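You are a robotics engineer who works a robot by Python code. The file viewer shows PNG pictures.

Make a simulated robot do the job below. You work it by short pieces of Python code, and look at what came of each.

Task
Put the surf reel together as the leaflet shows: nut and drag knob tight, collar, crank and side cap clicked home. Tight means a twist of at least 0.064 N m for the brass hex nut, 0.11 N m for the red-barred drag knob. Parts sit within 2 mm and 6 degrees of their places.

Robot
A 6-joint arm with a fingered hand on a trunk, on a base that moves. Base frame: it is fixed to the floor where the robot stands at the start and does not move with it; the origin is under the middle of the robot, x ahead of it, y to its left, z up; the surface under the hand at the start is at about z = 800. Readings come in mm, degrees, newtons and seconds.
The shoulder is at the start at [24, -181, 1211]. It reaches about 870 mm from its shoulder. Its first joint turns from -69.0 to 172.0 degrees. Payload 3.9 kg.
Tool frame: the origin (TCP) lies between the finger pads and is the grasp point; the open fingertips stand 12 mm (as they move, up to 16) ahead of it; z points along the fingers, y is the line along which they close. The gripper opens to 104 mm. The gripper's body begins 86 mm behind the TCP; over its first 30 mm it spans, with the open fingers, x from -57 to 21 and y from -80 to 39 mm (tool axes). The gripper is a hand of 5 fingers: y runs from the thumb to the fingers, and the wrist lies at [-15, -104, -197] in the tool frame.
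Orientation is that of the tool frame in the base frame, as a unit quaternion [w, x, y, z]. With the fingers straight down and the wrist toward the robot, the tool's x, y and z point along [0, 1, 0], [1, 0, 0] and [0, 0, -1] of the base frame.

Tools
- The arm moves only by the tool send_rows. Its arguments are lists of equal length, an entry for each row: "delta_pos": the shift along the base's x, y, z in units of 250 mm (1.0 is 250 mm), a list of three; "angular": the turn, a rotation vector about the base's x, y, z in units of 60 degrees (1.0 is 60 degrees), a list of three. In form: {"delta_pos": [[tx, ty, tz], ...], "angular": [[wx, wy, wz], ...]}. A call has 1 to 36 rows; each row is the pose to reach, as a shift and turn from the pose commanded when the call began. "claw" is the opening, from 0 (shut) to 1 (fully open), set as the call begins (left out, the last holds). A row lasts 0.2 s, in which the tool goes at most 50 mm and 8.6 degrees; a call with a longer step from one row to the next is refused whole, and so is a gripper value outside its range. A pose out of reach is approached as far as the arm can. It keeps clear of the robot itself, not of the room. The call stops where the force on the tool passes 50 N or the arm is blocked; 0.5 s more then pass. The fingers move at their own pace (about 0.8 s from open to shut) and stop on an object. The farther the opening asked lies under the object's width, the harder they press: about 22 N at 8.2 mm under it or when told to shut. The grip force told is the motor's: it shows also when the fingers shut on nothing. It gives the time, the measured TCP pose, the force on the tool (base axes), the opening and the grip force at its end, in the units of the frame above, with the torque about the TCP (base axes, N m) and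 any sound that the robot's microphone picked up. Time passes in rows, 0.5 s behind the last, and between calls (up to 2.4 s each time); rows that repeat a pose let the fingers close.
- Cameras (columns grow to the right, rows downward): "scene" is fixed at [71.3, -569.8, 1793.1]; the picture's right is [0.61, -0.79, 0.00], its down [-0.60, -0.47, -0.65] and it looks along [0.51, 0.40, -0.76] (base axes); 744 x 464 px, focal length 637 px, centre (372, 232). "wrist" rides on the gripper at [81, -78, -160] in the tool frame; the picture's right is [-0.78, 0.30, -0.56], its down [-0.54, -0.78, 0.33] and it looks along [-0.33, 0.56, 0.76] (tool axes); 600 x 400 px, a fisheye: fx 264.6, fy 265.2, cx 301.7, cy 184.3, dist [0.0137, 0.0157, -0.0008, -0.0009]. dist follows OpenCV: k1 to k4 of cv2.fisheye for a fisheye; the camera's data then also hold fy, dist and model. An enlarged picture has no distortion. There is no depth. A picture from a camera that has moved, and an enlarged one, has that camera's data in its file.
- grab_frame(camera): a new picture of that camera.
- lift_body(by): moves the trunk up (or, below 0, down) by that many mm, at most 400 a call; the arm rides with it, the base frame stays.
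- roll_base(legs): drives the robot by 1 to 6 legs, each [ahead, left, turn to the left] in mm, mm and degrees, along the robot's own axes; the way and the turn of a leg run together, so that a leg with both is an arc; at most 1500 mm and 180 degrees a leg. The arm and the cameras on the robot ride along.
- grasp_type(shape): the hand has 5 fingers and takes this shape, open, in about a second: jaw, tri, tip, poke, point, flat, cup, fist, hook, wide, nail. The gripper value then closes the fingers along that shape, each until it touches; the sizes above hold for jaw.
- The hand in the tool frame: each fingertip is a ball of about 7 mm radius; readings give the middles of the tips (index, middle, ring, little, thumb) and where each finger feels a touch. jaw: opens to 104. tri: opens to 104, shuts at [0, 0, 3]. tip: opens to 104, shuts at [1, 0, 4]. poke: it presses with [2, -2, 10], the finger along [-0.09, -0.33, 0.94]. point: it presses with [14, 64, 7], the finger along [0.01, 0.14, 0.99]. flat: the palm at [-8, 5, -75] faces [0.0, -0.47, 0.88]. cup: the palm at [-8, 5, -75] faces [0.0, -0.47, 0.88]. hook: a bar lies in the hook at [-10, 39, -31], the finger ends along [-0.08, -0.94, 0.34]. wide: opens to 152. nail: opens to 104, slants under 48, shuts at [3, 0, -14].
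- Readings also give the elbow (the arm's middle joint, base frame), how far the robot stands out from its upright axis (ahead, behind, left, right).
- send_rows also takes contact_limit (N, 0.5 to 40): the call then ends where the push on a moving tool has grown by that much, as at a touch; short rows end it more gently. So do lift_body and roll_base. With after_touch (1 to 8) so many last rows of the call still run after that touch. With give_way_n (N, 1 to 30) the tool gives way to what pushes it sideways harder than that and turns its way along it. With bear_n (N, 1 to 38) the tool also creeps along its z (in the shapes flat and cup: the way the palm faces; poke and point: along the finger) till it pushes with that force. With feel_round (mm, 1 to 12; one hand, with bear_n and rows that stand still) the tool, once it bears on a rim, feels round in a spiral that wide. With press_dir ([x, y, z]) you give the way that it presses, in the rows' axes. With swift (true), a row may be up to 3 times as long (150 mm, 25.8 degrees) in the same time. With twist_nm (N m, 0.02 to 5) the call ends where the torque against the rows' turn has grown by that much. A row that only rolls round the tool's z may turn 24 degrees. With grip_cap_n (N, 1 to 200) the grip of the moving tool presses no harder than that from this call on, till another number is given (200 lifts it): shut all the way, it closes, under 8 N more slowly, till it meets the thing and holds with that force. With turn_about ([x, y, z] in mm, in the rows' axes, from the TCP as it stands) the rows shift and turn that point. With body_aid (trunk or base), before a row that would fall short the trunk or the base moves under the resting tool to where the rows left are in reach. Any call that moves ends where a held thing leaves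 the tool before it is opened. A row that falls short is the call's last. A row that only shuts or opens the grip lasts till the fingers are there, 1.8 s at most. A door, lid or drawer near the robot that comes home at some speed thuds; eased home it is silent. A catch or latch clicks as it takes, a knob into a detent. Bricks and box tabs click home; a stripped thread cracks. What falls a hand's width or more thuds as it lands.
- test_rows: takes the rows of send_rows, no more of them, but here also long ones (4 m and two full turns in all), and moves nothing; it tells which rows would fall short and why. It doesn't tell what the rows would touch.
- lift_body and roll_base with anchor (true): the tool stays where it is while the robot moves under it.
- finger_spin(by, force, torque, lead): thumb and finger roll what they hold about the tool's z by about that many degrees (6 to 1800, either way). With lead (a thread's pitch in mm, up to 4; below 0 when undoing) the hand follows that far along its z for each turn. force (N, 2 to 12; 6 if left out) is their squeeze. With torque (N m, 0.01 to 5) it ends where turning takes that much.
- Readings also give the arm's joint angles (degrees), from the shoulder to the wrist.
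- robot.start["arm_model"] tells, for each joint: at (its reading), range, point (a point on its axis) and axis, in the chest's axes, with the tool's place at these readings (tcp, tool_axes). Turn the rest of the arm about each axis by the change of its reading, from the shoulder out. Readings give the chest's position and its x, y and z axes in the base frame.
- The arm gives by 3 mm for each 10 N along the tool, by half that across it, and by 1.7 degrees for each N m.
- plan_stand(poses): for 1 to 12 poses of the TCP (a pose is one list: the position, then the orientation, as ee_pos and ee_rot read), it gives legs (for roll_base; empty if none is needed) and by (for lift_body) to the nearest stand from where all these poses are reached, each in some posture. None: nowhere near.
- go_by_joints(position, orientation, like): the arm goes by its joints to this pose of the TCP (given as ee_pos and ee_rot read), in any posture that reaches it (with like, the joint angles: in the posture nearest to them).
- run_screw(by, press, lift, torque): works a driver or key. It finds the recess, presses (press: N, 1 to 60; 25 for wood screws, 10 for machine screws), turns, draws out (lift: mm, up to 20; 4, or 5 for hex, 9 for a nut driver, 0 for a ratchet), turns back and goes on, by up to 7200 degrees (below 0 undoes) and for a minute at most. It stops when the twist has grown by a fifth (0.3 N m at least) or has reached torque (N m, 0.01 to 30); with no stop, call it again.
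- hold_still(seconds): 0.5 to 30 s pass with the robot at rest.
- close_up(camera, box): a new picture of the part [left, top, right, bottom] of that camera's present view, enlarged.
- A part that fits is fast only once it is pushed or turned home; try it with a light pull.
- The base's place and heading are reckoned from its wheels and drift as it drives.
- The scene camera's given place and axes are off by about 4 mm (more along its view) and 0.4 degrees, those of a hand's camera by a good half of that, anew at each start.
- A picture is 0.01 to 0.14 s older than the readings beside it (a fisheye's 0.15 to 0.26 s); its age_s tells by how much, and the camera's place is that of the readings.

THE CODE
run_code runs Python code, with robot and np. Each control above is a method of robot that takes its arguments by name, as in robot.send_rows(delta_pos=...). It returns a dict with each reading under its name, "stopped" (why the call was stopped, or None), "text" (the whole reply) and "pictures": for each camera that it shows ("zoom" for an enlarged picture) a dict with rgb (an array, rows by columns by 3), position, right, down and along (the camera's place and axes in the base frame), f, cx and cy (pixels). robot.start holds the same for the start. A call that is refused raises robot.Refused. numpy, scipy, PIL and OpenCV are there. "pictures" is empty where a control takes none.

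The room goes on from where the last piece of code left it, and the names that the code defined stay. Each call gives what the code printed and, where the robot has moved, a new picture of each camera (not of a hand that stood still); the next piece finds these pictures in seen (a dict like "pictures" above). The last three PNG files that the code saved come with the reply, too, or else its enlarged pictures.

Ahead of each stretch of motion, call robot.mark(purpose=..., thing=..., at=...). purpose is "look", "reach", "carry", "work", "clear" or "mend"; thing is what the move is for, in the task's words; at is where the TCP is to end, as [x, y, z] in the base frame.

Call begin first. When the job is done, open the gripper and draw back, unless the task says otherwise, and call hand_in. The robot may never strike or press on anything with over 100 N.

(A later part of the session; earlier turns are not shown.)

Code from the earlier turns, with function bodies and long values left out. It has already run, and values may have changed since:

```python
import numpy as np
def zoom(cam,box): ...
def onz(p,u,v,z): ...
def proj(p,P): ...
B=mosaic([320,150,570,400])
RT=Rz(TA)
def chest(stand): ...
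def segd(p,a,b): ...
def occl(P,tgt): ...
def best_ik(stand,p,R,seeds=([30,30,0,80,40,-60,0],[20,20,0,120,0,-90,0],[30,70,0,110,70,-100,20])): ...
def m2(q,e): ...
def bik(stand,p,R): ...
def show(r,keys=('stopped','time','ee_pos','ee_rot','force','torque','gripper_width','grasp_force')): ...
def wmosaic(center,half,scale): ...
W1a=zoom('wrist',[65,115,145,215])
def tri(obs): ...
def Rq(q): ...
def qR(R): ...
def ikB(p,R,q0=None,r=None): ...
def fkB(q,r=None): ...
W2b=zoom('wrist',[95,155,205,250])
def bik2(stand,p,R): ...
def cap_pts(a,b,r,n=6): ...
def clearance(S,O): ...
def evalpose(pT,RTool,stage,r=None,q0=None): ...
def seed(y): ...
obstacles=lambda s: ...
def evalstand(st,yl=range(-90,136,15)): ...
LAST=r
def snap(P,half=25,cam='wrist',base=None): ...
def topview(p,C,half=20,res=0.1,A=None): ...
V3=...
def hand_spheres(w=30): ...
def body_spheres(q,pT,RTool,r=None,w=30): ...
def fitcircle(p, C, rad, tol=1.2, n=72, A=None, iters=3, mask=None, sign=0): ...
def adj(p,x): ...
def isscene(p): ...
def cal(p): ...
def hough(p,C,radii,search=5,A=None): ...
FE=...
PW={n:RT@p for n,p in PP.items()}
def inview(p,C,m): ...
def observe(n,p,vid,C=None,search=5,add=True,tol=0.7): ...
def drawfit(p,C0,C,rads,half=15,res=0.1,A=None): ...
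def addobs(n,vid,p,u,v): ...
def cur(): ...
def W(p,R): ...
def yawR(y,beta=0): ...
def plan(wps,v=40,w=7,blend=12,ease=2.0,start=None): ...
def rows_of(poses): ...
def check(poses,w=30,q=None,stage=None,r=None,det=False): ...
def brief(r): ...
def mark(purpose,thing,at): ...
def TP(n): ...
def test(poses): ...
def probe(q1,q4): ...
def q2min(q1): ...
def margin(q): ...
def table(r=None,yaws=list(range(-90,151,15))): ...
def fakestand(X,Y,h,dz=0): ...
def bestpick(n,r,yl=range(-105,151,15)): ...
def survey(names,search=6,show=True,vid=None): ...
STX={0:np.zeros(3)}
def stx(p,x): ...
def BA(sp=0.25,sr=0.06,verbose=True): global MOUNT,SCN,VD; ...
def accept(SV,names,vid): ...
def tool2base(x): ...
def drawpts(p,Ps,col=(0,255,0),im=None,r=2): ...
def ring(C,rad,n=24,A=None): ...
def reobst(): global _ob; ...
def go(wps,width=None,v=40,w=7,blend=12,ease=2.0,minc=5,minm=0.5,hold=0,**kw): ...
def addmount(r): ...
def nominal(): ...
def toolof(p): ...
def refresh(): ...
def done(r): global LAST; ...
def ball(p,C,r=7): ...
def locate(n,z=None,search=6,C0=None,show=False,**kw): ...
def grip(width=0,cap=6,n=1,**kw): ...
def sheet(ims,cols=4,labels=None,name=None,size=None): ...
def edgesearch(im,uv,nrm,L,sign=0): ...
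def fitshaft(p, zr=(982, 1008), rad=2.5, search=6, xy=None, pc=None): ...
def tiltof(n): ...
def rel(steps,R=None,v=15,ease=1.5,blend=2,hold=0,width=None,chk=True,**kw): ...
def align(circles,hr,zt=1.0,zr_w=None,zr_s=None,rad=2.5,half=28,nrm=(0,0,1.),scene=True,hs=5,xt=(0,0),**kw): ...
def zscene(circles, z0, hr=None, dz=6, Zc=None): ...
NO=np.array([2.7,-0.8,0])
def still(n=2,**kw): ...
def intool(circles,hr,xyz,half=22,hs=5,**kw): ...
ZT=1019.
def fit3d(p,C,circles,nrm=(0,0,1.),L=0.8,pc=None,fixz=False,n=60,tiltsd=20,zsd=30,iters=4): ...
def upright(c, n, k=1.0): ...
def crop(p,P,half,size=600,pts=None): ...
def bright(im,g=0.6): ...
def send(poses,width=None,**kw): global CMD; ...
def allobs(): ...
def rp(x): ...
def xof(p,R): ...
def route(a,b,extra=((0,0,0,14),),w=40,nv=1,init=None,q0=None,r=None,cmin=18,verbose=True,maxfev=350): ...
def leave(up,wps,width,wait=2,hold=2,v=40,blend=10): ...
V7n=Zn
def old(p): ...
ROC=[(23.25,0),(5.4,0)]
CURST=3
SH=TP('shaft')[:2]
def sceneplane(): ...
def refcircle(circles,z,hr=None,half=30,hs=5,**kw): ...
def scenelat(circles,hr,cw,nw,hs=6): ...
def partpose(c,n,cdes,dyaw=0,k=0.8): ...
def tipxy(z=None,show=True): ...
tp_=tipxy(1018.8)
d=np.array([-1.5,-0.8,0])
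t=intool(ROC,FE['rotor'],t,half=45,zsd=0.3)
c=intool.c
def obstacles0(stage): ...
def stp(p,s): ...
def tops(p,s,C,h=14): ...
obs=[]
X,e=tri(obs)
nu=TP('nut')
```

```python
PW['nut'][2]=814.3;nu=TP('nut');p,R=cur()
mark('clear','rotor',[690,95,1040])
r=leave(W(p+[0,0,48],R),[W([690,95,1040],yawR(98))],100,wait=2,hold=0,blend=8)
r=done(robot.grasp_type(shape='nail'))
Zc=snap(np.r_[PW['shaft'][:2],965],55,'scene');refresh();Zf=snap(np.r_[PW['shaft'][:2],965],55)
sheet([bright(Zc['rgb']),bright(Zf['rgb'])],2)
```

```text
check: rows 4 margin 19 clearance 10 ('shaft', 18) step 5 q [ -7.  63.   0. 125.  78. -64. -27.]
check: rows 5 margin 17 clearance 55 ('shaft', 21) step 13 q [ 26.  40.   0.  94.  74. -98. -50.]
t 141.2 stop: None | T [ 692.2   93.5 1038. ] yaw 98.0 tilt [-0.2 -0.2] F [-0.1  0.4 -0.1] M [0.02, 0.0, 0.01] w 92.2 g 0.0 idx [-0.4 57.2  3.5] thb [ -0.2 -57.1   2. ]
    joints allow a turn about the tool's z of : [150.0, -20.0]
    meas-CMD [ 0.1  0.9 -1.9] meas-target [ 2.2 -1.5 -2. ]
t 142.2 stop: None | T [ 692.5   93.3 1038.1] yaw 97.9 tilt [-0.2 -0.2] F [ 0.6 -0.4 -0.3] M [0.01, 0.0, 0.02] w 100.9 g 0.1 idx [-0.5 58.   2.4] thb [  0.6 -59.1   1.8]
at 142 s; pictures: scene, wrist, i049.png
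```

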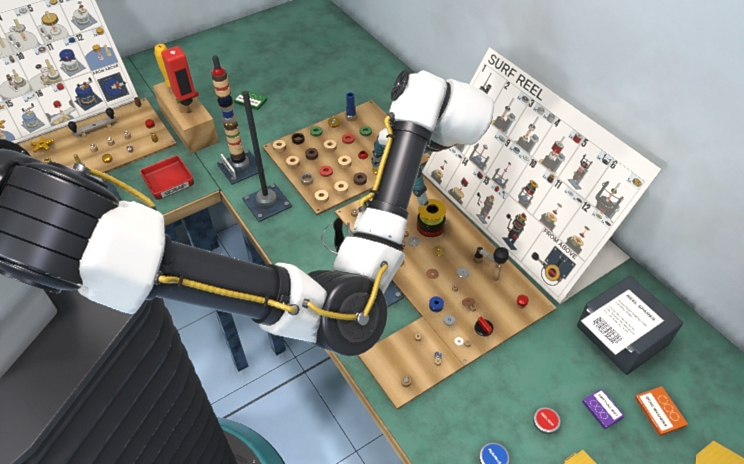

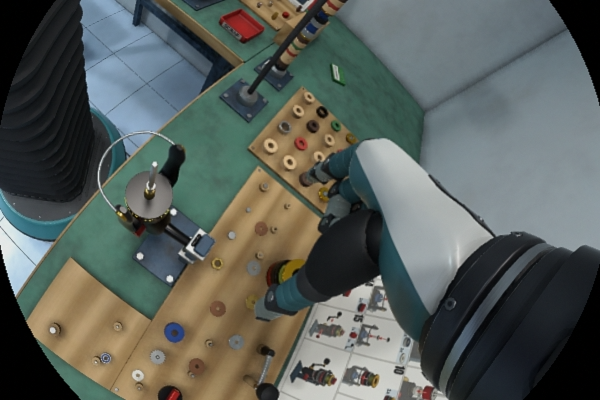

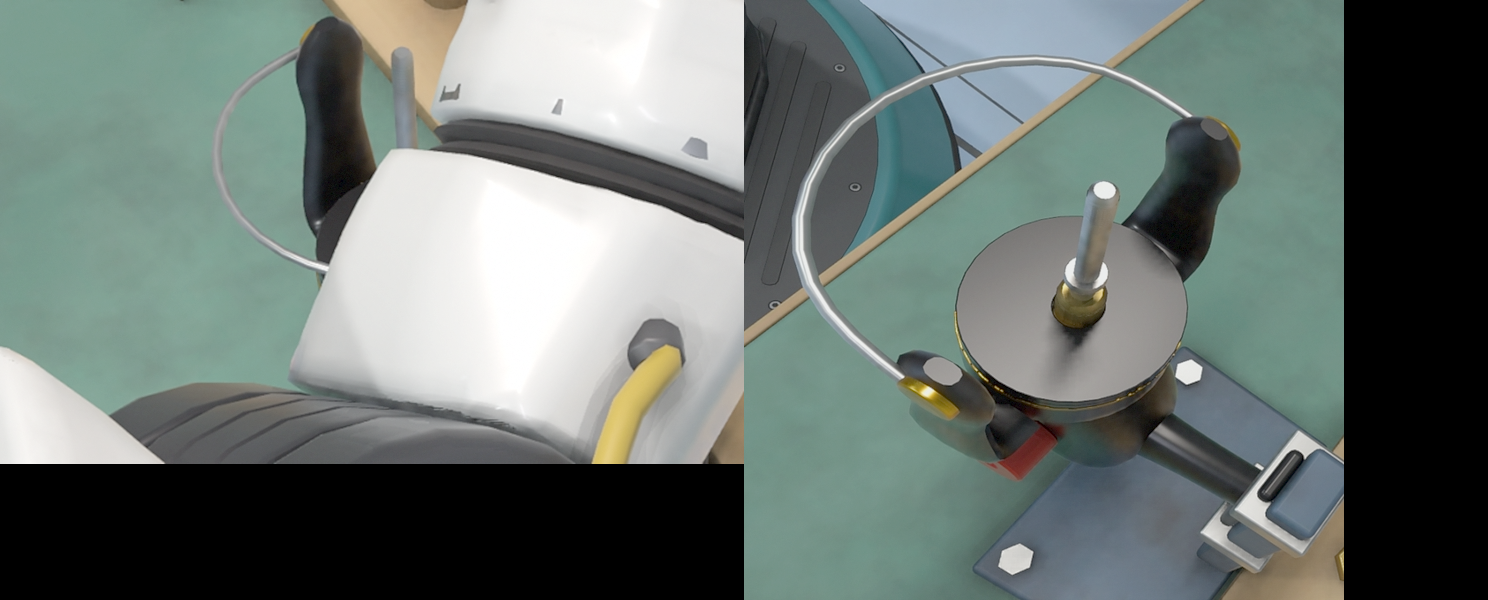

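```python
a=RT.T@onz(cal(Zf),1214.5-744,129.5,997);b=RT.T@onz(cal(Zf),942.5-744,372,997);print(a,b,'rotor yaw',np.degrees(np.arctan2(-(a-b)[0],(a-b)[1])))
a=RT.T@onz(cal(Zf),1189.5-744,372.5,807);b=RT.T@onz(cal(Zf),1016.5-744,559.5,807);print('plate yaw',np.degrees(np.arctan2(-(a-b)[0],(a-b)[1])))
print('bail',[ (RT.T@onz(cal(Zf),u-744,v,988)).round(1) for u,v in ((800,230),(835,142),(900,90),(1035,58),(850,335))],tipxy(1018.8))
V9=dict(a=zoom('wrist',[85,310,225,400]),b=zoom('wrist',[225,325,310,400]))
SV=survey(['w1','w2','w4','w5','blue','white'],5,show=False);accept(SV,[n for n in SV if SV[n][3]>0.7],'v9')
R=yawR(100);T=np.r_[(nu-R@NO)[:2],822]
mark('reach','brass hex nut',T-[0,0,22])
r=go([W(T+[14,-2,130],R),W(T+[5,0,40],R),W(T,R)],width=27,v=32,ease=3,hold=2)
FE['nut']=(5.25,8.2)
c=locate('nut',814.3,search=5);p,R=cur();print(p,R.T@(c-p))
tp=np.array([tool2base(t) for t in LAST['fingertips']])
Zf=snap(tool2base([0,0,-5]),45);Zc=snap(RT@[680,85,870],70,'scene');sheet([locate.im,Zf['rgb'],Zc['rgb']],3)
```

```text
[580.91626871 106.83951978 997.        ] [581.97210269  36.78634508 997.        ] rotor yaw 0.8634904997717583
plate yaw 0.5711700530147856
tip [ 581.04   72.73 1018.8 ] r 1.68 inl 1.00
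bail [array([546.2,  44.6, 988. ]), array([537.1,  60.4, 988. ]), array([535.6,  75.5, 988. ]), array([544.6,  98.2, 988. ]), array([565.3,  34.9, 988. ])] [ 581.03502949   72.7252888  1018.8       ]
w1 shift [-1.78 -2.27  0.  ] r 12.02 inl 0.86
w2 shift [-1.86 -2.4   0.  ] r 11.87 inl 0.94
w4 shift [-1.74 -2.44  0.  ] r 11.93 inl 0.90
w5 shift [-1.76 -2.42  0.  ] r 11.91 inl 0.96
blue shift [-1.96 -2.37  0.  ] r 4.69 inl 0.89
white shift [-1.88 -2.61  0.  ] r 7.95 inl 1.00
check: rows 12 margin 17 clearance 14 ('post', 14) step 7 q [ 30.  26.   0.  53.  59. -81. -85.]
t 144.6 stop: None | T [706.4  93.3 820.2] yaw 99.8 tilt [-0.1  0.2] F [ 0.2 -0.2  0.2] M [0.0, 0.01, 0.02] w 26.2 g 0.0 idx [  1.9  21.2 -13.2] thb [  2.  -21.5 -14.3]
    mean force : [-0.11, -0.49, -0.08]
    joints allow a turn about the tool's z of : [200.0, -10.0]
    meas-CMD [ 0.8  1.5 -3. ] meas-target [ 1.9 -1.9 -1.8]
nut at [700.56  91.86 814.3 ] shift [-1.39 -2.05  0.  ] r 5.32 inl 0.94
[705.40738397  95.09027644 821.29324591] [ 5.32204479 -2.36833394  6.98957882]
at 145 s; pictures: scene, wrist, i050.png
```

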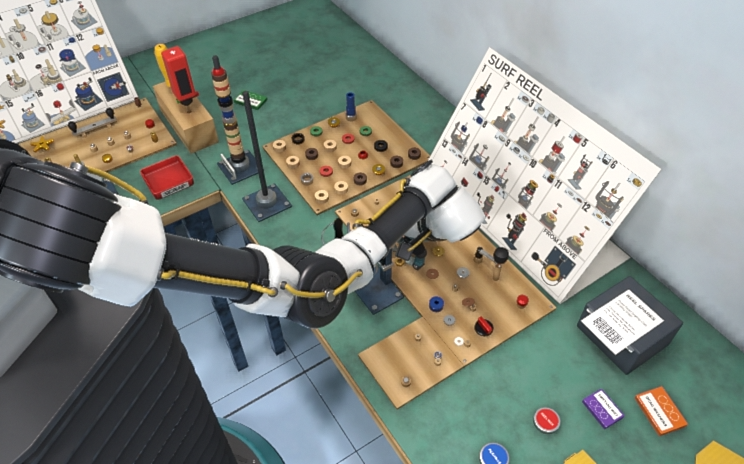

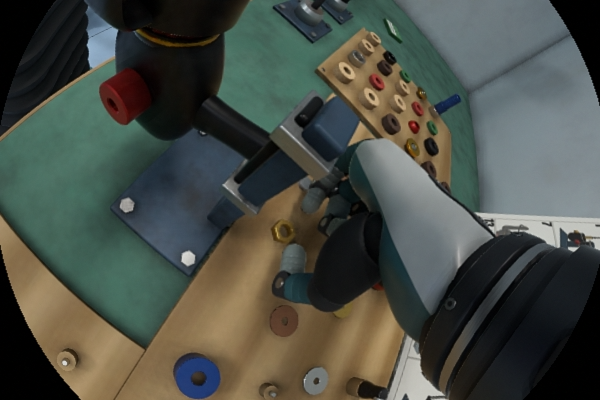

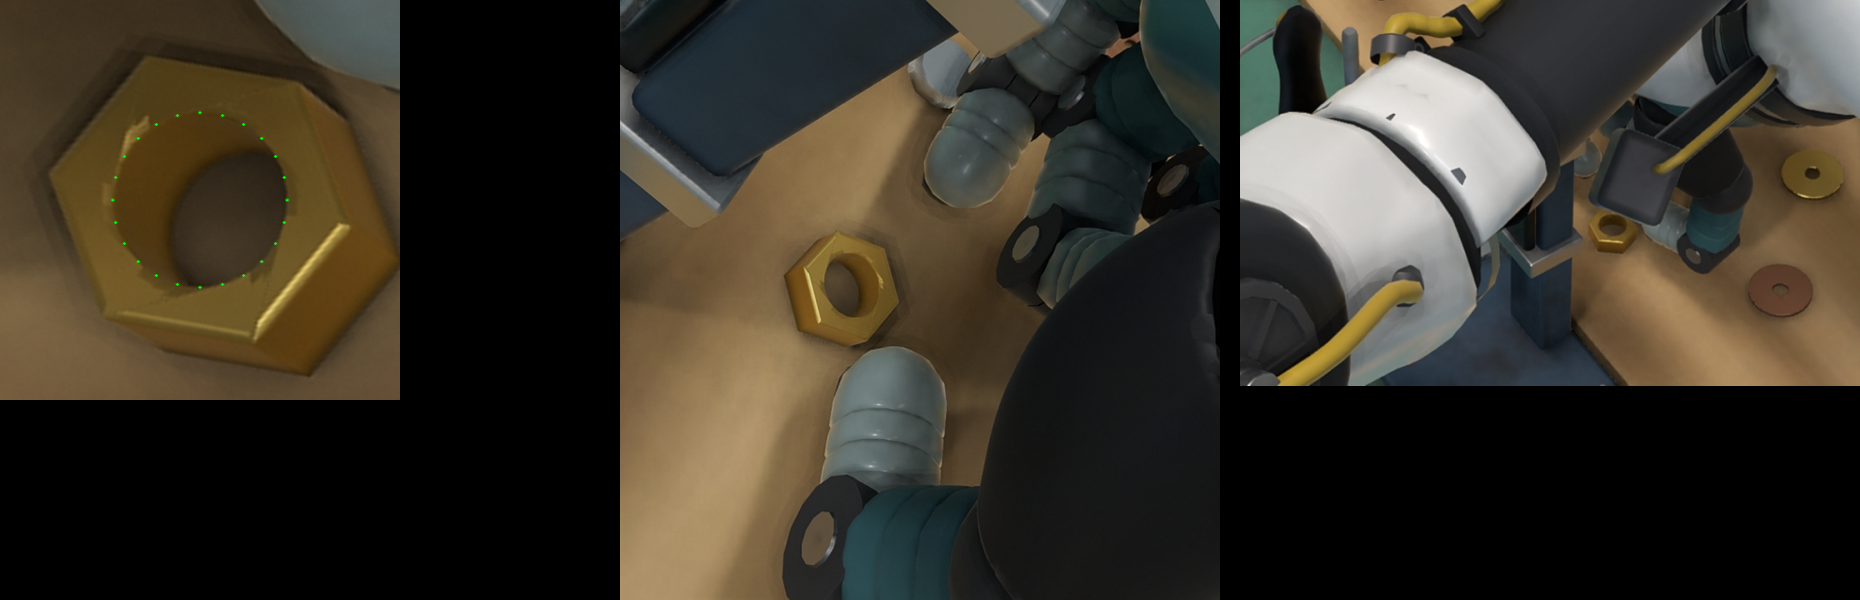

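```python
def fixshift(p,d):
    q=cal(p);q['position']=q['position']+RT@np.array(d,float);return q
pw=fixshift(Zf,np.r_[(TP('nut')-c)[:2],0]);sh=TP('nut')-c
for nm,a,b in (('IP pin',(818.5-620,538.5),((1697-1240)*1.2,256*1.2)),):
    X,e=tri([(pw,*a),(cal(Zc),*b)]);print(nm,(R.T@(RT.T@X-sh-p)).round(1),e)
p,R=cur();d=R@np.array([2.4,0,0])*[1,1,0]
r=rel([d+[0,0,-6],d+[0,0,804-p[2]]],v=7,contact_limit=4)
r=still(5,bear_n=3);CMD=cur()[0]
c=locate('nut',814.3,search=5);p,R=cur();print(p,R.T@(c-p));sheet([locate.p['rgb']])
```

```text
IP pin [  6.4 -46.1 -15.7] [0.56, 0.56]
t 146.1 stop: None | T [704.   91.1 803.4] yaw 99.8 tilt [-0.1  0.2] F [-0.7  0.4  0.4] M [-0.02, -0.02, 0.01] w 26.2 g 0.2 idx [  1.9  21.2 -13.2] thb [  2.  -21.5 -14.3]
    joints allow a turn about the tool's z of : [190.0, -10.0]
    meas-CMD [ 0.7 -0.3 -2.5] meas-target [ 0.9 -3.6 -0.6]
t 147.2 stop: None | T [702.9  91.9 799.7] yaw 99.8 tilt [-0.1  0.3] F [ 0.3 -0.3  2.8] M [0.0, -0.02, -0.01] w 27.3 g 0.0 idx [  1.5  20.1 -14.4] thb [  2.  -21.5 -14.3]
    mean force : [0.02, 0.01, 1.39]
    touch : [[5.6, 16.0, -7.1], None, None, None, [0.7, -22.1, -6.6]]
    joints allow a turn about the tool's z of : [190.0, -10.0]
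nut at [699.99  90.36 814.3 ] shift [-1.96 -3.55  0.  ] r 5.28 inl 1.00
[702.50160871  93.77850447 800.5206618 ] [  3.05956189  -2.93756402 -13.77911182]
at 147 s; pictures: scene, wrist, i051.png
```

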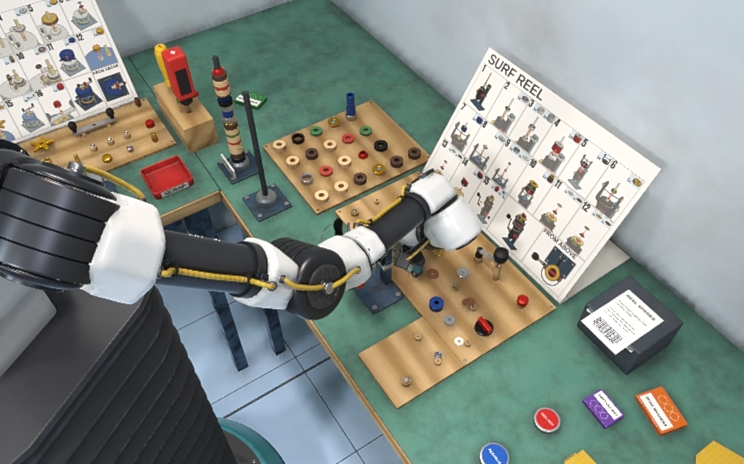

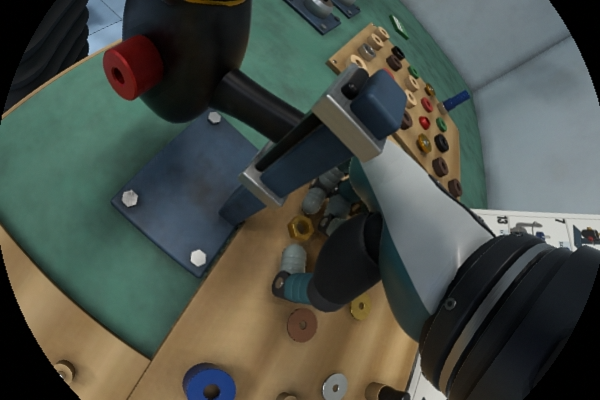

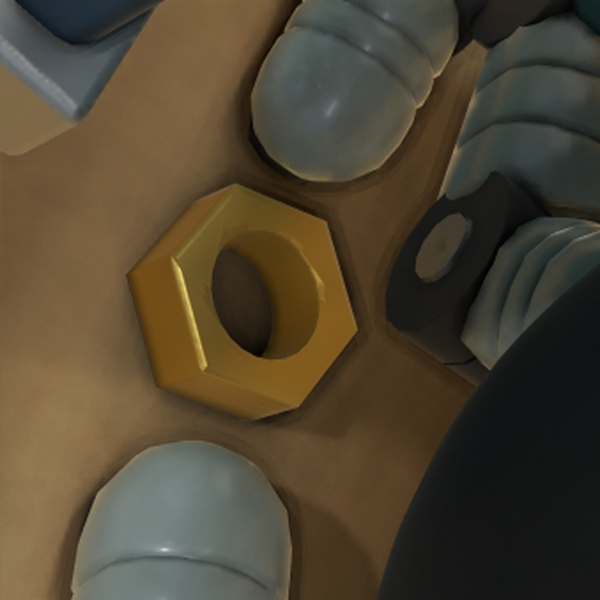

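```python
r=still(5,claw=0,grip_cap_n=5,bear_n=3);CMD=cur()[0]
mark('carry','brass hex nut',[584,76,1000])
r=rel([[1,0,24]],v=8,ease=1,hold=1)
NU=[(5.28,0)]
t=intool(NU,FE['nut'],[3,-4,-14],zsd=0.3);sheet([intool.im])
```

```text
t 148.7 stop: None | T [702.7  91.8 799.8] yaw 99.8 tilt [-0.2  0.3] F [-1.7  0.7  3. ] M [0.06, 0.0, 0.03] w 13.6 g 4.8 idx [  2.9  12.7 -13.2] thb [  3.1 -14.5 -14.8]
    mean force : [0.43, 0.86, 2.88]
    touch : [[2.9, 11.3, -9.7], None, None, None, [3.0, -8.5, -14.4]]
    joints allow a turn about the tool's z of : [190.0, -10.0]
t 150.1 stop: None | T [704.9  91.6 822.8] yaw 99.8 tilt [-0.1  0.2] F [ 0.  -0.3  0.7] M [-0.01, -0.07, -0.02] w 12.8 g 4.8 idx [  2.9  12.7 -13.2] thb [  3.1 -14.5 -14.8]
    touch : [[0.9, 7.8, -11.0], None, None, None, [3.9, -9.0, -14.3]]
    joints allow a turn about the tool's z of : [200.0, -10.0]
    meas-CMD [ 1.3 -0.2 -1. ] meas-target [ 1.3 -0.2 -1. ]
tool [  4.08  -4.39 -14.  ] table [700.64  88.42 836.79] tilt [-0.7  1.9] inl 0.77
at 150 s; pictures: scene, wrist, i052.png
```

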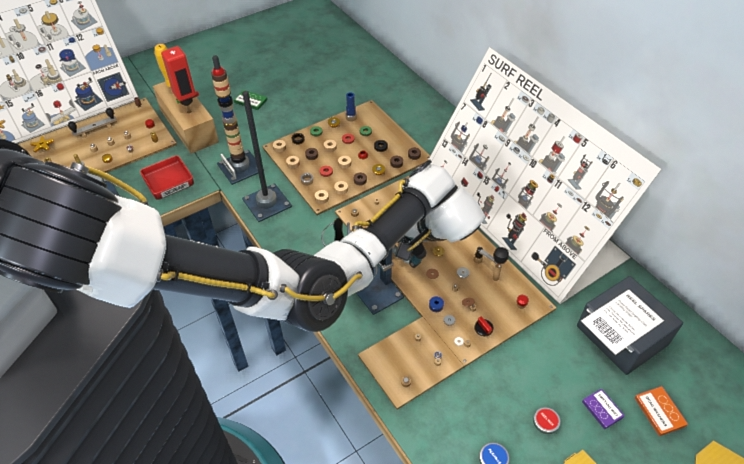

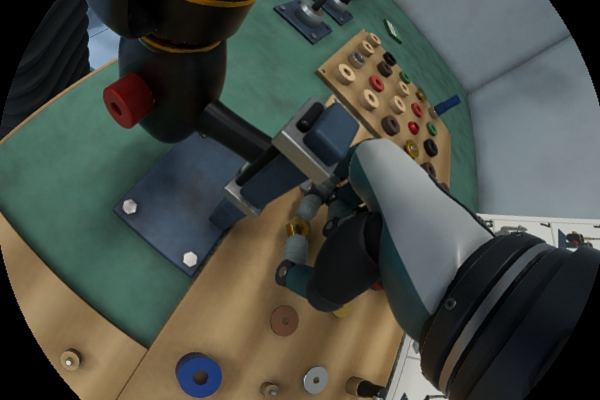

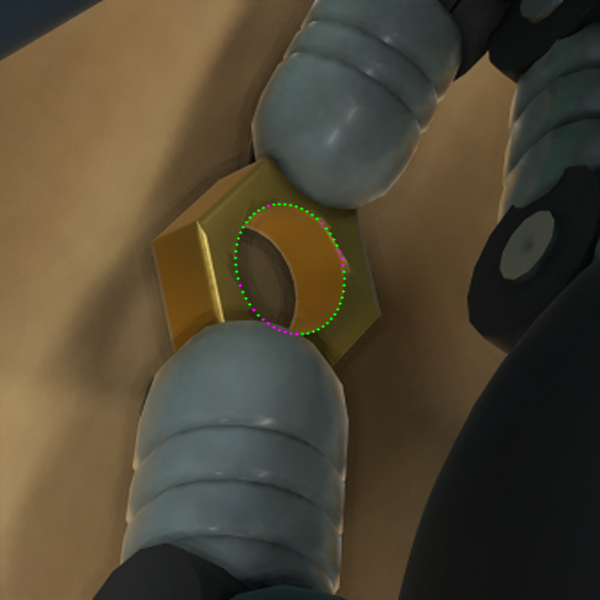

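```python
STAGE=6;SHR=np.array([582.3,77.5])
p,R0_=cur();R=yawR(20);T=np.r_[SHR-(R@t)[:2],ZT+2]
A_=W(p+[12,0,130],R0_);B_=W(T+[0,0,12],R)
wp=route(A_,B_,extra=[(3,-2,-12,10),(3,-40,-15,9)],w=14,nv=2,init=[[715,100,1020,70],[650,95,1045,30]],cmin=14)
r=go([W(p+[5,0,40],R0_),A_]+wp+[W(T,R)],hold=2,ease=3,blend=9,minc=0)
off=align(NU,FE['nut'],-14,(990,1005),(992,1005),xt=t[:2],zsd=0.3)
```

```text
route [[703.0, 107.0, 973.0, 106.0], [626.0, 102.0, 1060.0, 33.0]] len 337 pen 4 margin 8 clear 3 q2max 42
check: rows 22 margin 9 clearance 14 ('post', 14) step 10 q [ -5.  26.   0. 135.  11. -93.  29.]
t 155.3 stop: None | T [ 589.8   73.8 1023.2] yaw 20.4 tilt [0.2 0.1] F [ 0.3 -0.2  0.2] M [0.0, 0.0, 0.0] w 12.9 g 5.1 idx [  4.3  12.6 -13.7] thb [  2.2 -13.8 -15.1]
    mean force : [-0.04, -0.06, -0.21]
    touch : [[1.2, 8.2, -10.9], None, None, None, [3.3, -9.1, -14.5]]
    joints allow a turn about the tool's z of : [70.0, -110.0]
    meas-CMD [2.3 0.2 1.2] meas-target [ 2.  -1.4  2.2]
part(wrist) [ 582.85   77.34 1037.56] tilt [-0.9  2.4] inl 0.63 tool [  3.69  -4.42 -14.  ]
  wrist lateral 1.76 along [0.44 0.9  0.  ] r 2.6
  scene lateral -2.99 inl 0.78 [ 586.31   74.38 1037.56] r 2.5
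  part minus shaft [3.54 0.23 0.  ] shaft in robot frame [579.32  77.1 ]
at 155 s; pictures: scene, wrist, i053.png
```

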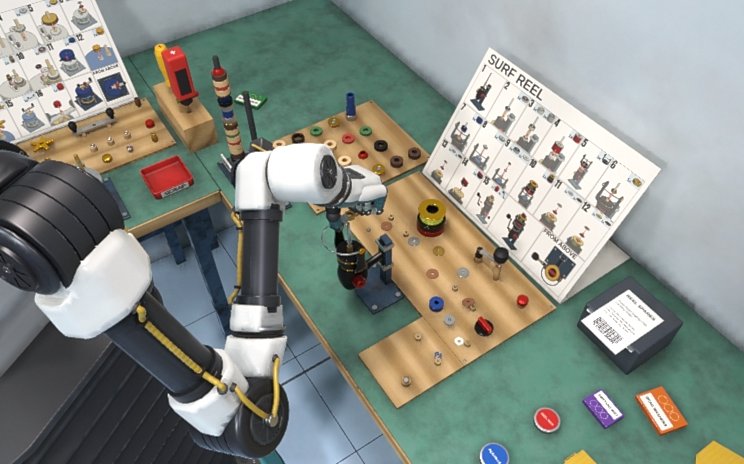

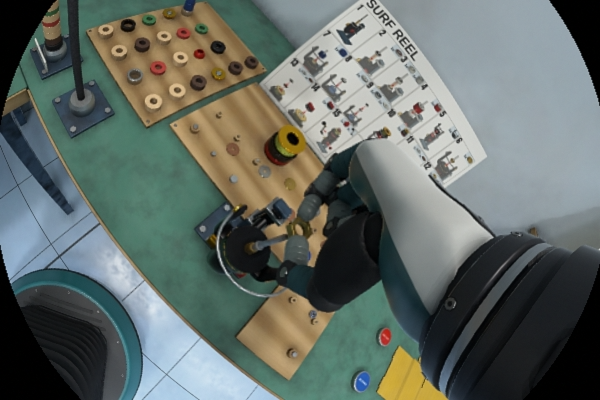

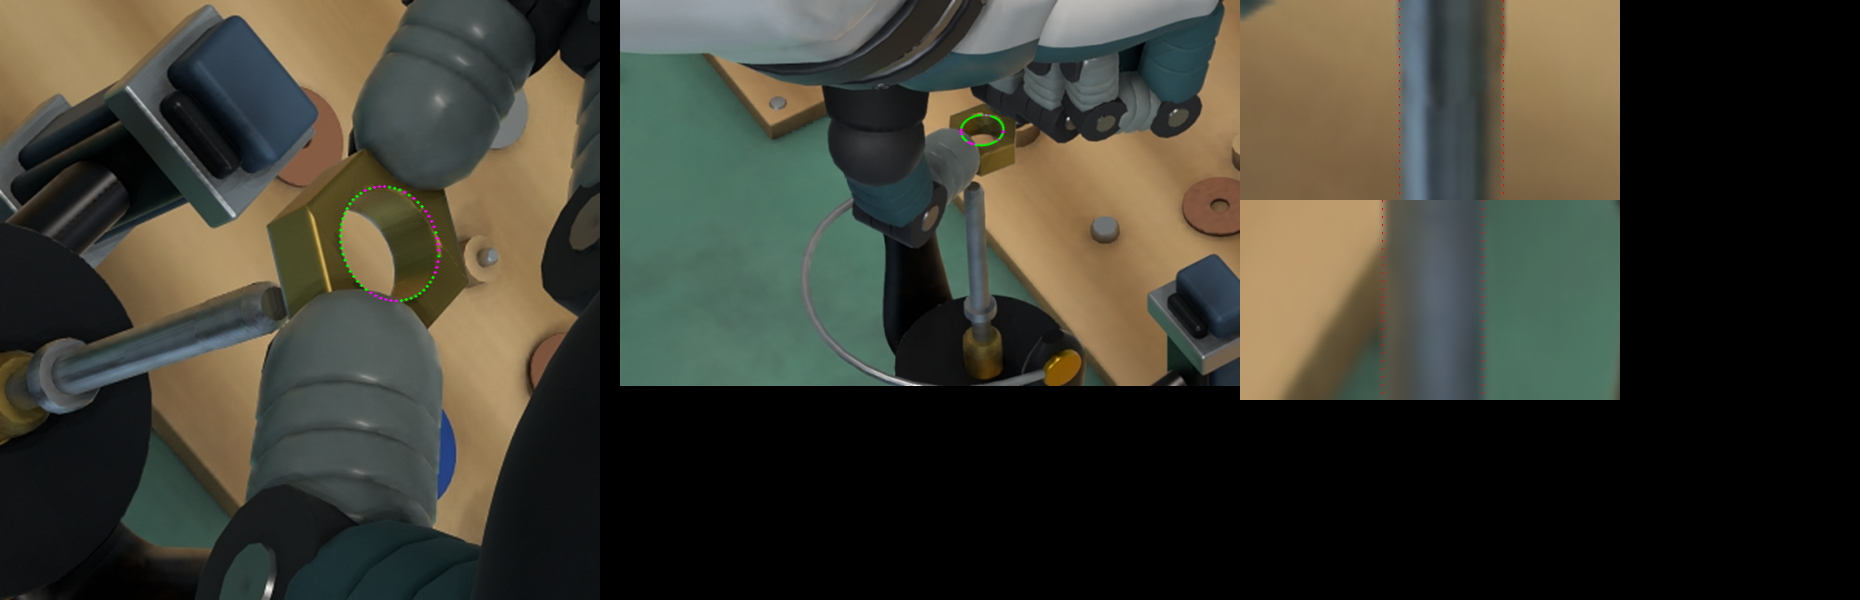

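```python
p,R=cur();d=-off+[1.1,0,0]
r=rel([d+[0,0,-4],d+[0,0,986-p[2]]],v=8,hold=2,contact_limit=3.5)
off=align(NU,FE['nut'],-14,(976,988),(976,988),xt=t[:2],zsd=0.3,half=45)
```

```text
t 157.7 stop: None | T [584.6  74.1 984.2] yaw 20.6 tilt [0.2 0.1] F [-0.2  0.3 -0.2] M [-0.02, 0.01, -0.02] w 12.9 g 5.0 idx [  4.3  12.6 -13.7] thb [  1.8 -14.4 -14.9]
    mean force : [-0.05, -0.18, -0.55]
    touch : [[1.5, 8.3, -11.4], None, None, None, [3.0, -8.6, -14.4]]
    joints allow a turn about the tool's z of : [80.0, -120.0]
    meas-CMD [-0.5  0.8 -0.3] meas-target [-1.2 -1.1 -1.8]
part(wrist) [581.08  76.97 998.13] tilt [-4.5  2.2] inl 0.87 tool [  3.8   -4.38 -14.  ]
  wrist lateral -3.97 along [0.43 0.9  0.  ] r 2.25
  scene lateral -0.37 inl 0.73 [584.06  75.84 998.13] r 2.4000000000000004
  part minus shaft [-1.57 -3.65  0.  ] shaft in robot frame [582.65  80.62]
at 158 s; pictures: scene, wrist, i054.png
```

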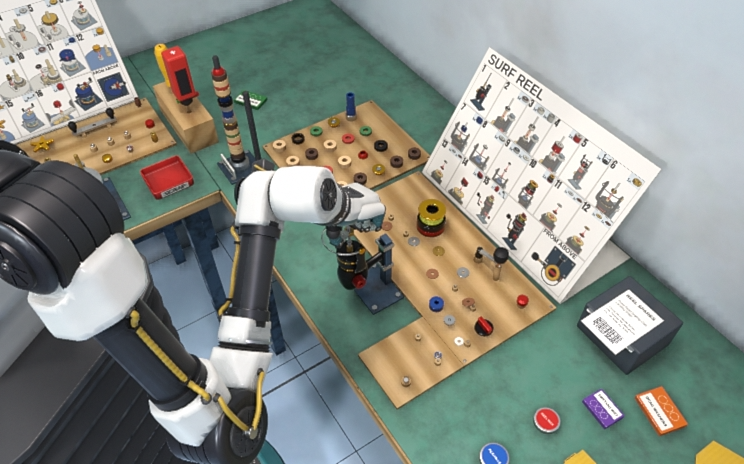

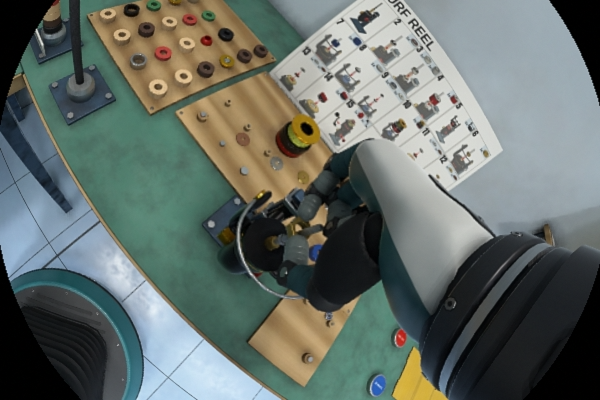

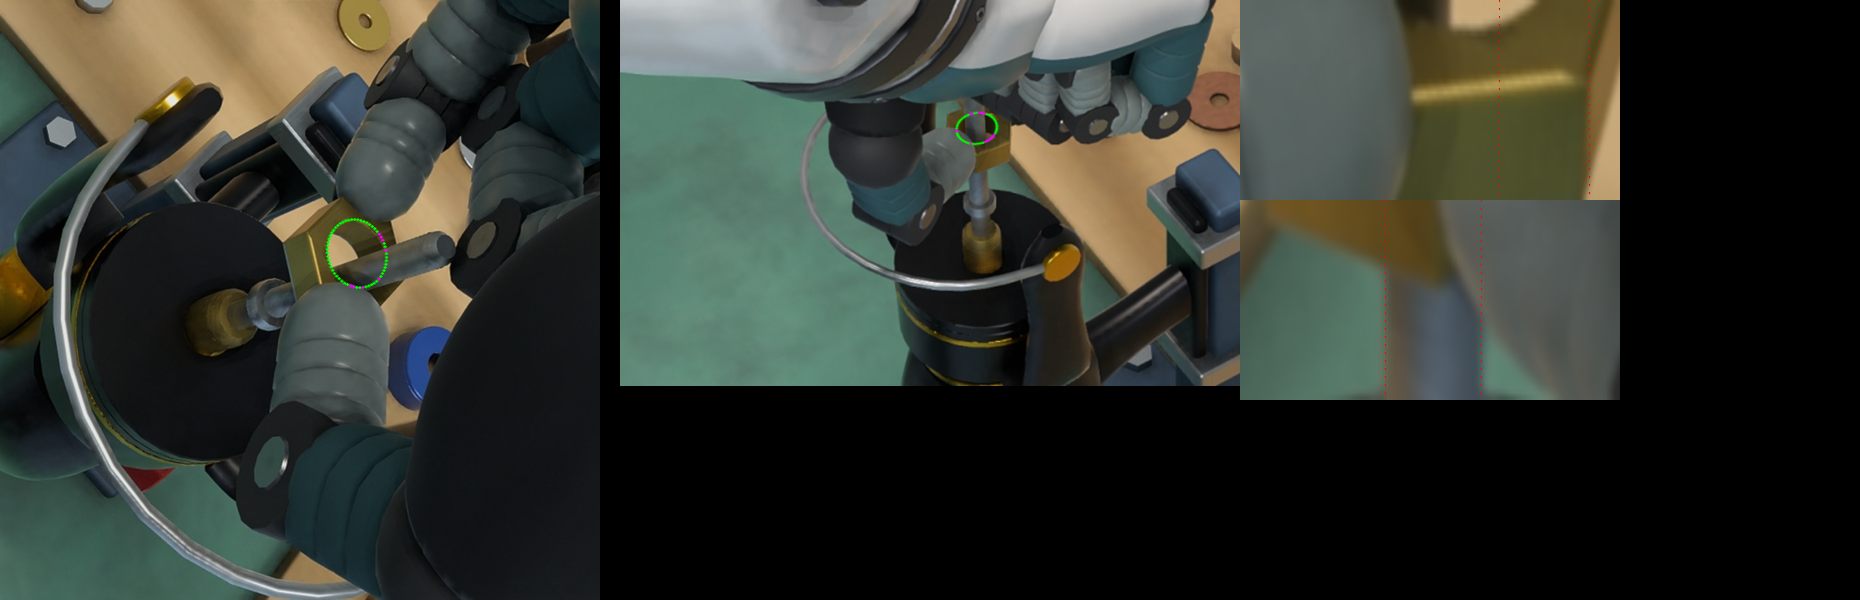

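```python
off=align(NU,FE['nut'],-14,(1005,1015),(974,982),xt=t[:2],zsd=0.3,half=28)
```

```text
part(wrist) [581.01  76.84 998.13] tilt [-1.2  2.5] inl 0.60 tool [  3.71  -4.48 -14.  ]
  wrist lateral 3.09 along [0.43 0.9  0.  ] r 2.6500000000000004
  scene lateral 2.21 inl 0.72 [582.66  78.76 998.13] r 2.45
  part minus shaft [-0.52  3.66  0.  ] shaft in robot frame [581.53  73.18]
at 158 s; pictures: i055.png
```

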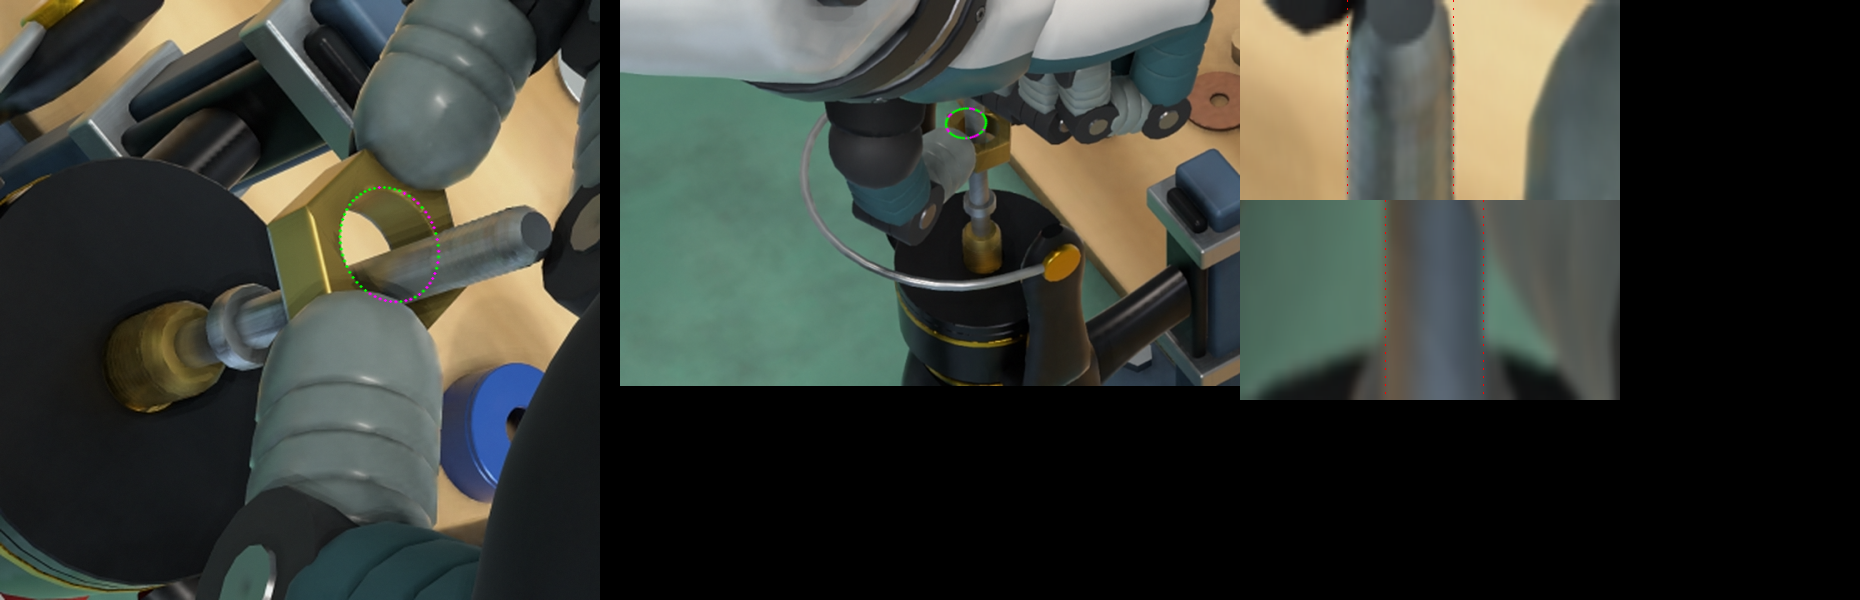

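```python
def align(circles,hr,zt=1.0,zr_w=None,zr_s=None,rad=2.5,half=28,nrm=(0,0,1.),scene=True,hs=5,xt=(0,0),hs2=2.5,shift2=(0,0,0),**kw):
    refresh();p,R=cur();C=tool2base([xt[0],xt[1],zt])
    Zf=snap(C-[0,0,6],half);Zc=snap(C-[0,0,10],30,'scene')
    C0=hough(cal(Zf),C,hr,hs);cw,nw,inl,o1=fit3d(Zf,C0,circles,nrm,**kw)
    print('part(wrist)',(RT.T@cw).round(2),'tilt',tiltof(nw),'inl %.2f'%inl,'tool',(R.T@(RT.T@cw-p)).round(2))
    s1=fitshaft(Zf,zr_w,rad);dw=s1[1]@(cw-s1[0]);print('  wrist lateral %.2f along'%dw,(RT.T@s1[1]).round(2),'r',s1[2])
    ims=[bright(o1,0.8)];st=[s1[3]];off=None;align.dw=dw;align.n1=RT.T@s1[1]
    if scene:
        P,n2=sceneplane();guess=cw+(n2@(P-cw))*n2+RT@np.array(shift2,float)
        C0=hough(cal(Zc),guess,hr,hs2+2);cs,ns,inl,o2=fit3d(Zc,C0,circles,nw,fixz=True,tiltsd=1)
        ds=n2@(cs-P);print('  scene lateral %.2f inl %.2f'%(ds,inl),(RT.T@cs).round(2))
        off=RT.T@np.r_[np.linalg.solve(np.array([s1[1][:2],n2[:2]]),[dw,ds]),0];print('  part minus shaft',off.round(2),'shaft in robot frame',(RT.T@cw-off)[:2].round(2))
        ims.append(bright(crop(Zc,cs,20,600,np.vstack([ring(cs,c[0],16) for c in circles])),0.8))
    else: ims.append(Zc['rgb'])
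    ims.append(st[0]);sheet(ims,3)
    align.Zf=Zf;align.Zc=Zc;align.cw=cw;align.nw=nw;align.s1=s1
    return off
r=rel([[-1.5,-2.6,0]],v=2,hold=2)
off=align(NU,FE['nut'],-14,(1005,1015),xt=t[:2],zsd=0.3,half=26)
```

```text
t 158.6 stop: None | T [584.5  71.4 983.9] yaw 20.4 tilt [0.2 0.1] F [0.3 0.5 0.9] M [0.01, -0.02, 0.0] w 12.9 g 5.1 idx [  4.3  12.6 -13.7] thb [  1.8 -14.4 -14.9]
    mean force : [0.16, 0.14, -0.09]
    touch : [[1.5, 8.1, -11.3], None, None, None, [2.3, -8.9, -13.6]]
    joints allow a turn about the tool's z of : [40.0, -120.0]
    meas-CMD [ 0.9  0.7 -0.6] meas-target [-0.5 -0.9 -0.2]
part(wrist) [579.21  75.04 997.78] tilt [-2.4  9.1] inl 0.68 tool [  3.54  -4.31 -14.  ]
  wrist lateral 0.86 along [0.41 0.91 0.  ] r 2.6500000000000004
  scene lateral -0.36 inl 0.75 [582.91  73.84 997.78]
  part minus shaft [0.75 0.61 0.  ] shaft in robot frame [578.47  74.43]
at 159 s; pictures: scene, wrist, i056.png
```

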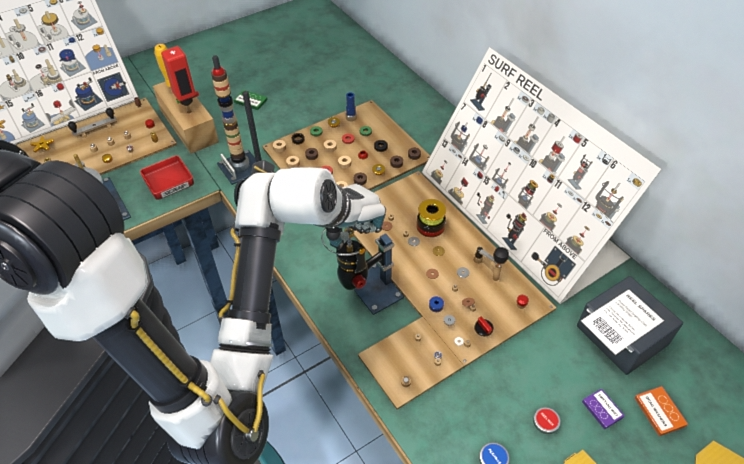

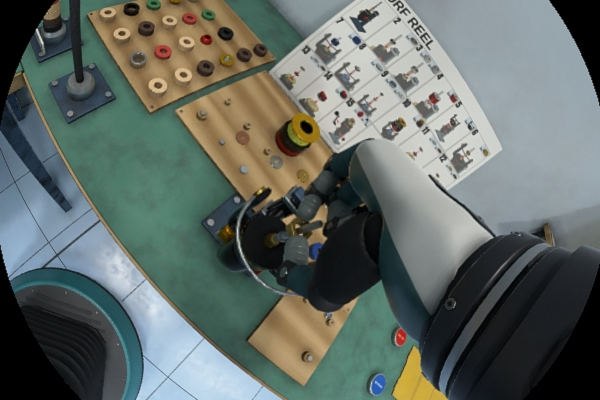

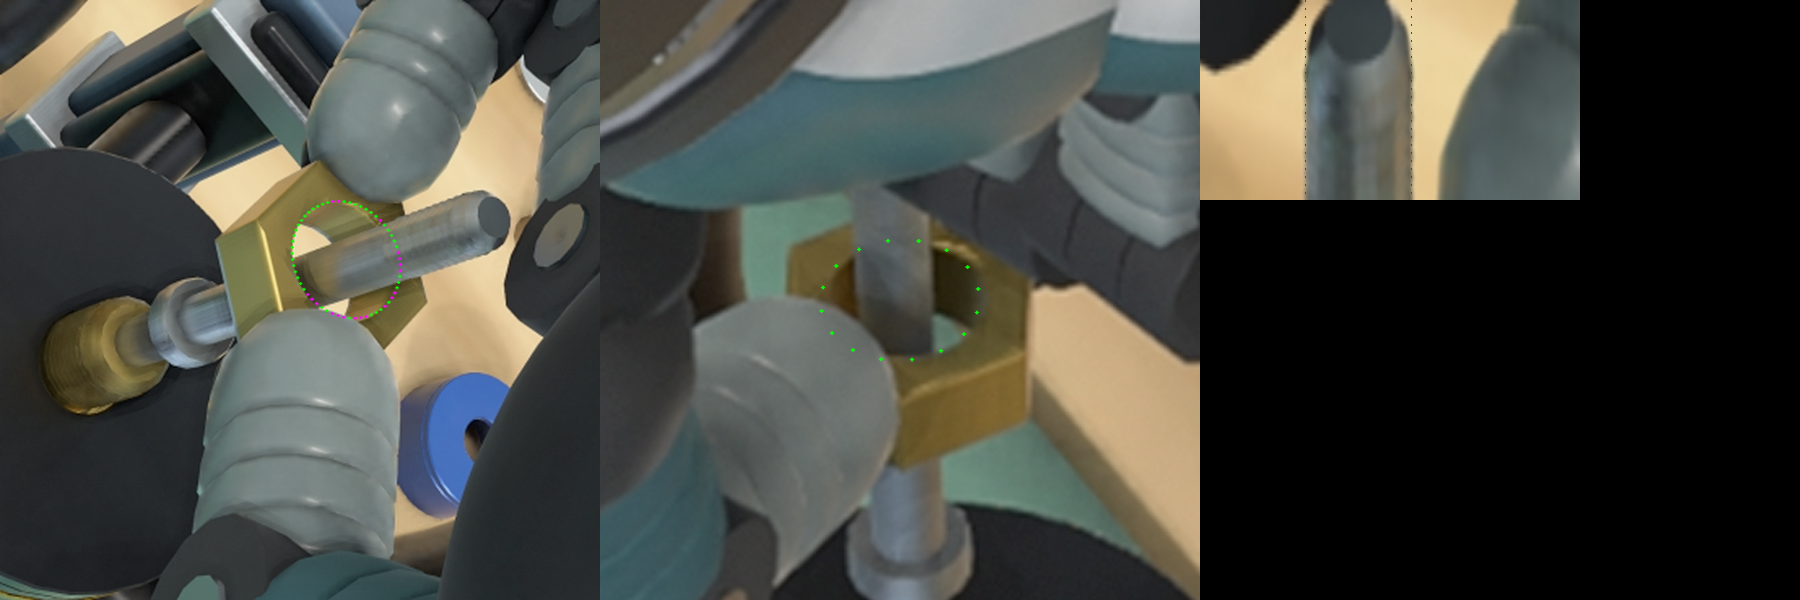

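```python
p,R=cur()
mark('clear','brass hex nut',p+[0,0,26])
ps=[(p+[-0.5,-0.5,0],R)]*3+plan([W(p+[-0.5,-0.5,26],R)],start=(p+[-0.5,-0.5,0],R),v=12)
r=send(ps,width=26)
refresh();C=np.r_[PW['shaft'][:2],963]
Zf=snap(C,25);Zc=snap(C,30,'scene');sheet([bright(Zf['rgb'],0.8),bright(crop(Zc,C,25),0.8)],2)
```

```text
t 161.2 stop: None | T [ 583.4   69.8 1012.2] yaw 20.4 tilt [0.2 0.1] F [ 0.4  0.3 -0.1] M [0.01, -0.02, 0.0] w 26.0 g 0.1 idx [  2.3  19.8 -13. ] thb [  2.1 -21.3 -15.5]
    joints allow a turn about the tool's z of : [70.0, -120.0]
    meas-CMD [ 0.2 -0.4  1.7] meas-target [-0.6 -2.9  2.4]
at 161 s; pictures: scene, wrist, i057.png
```

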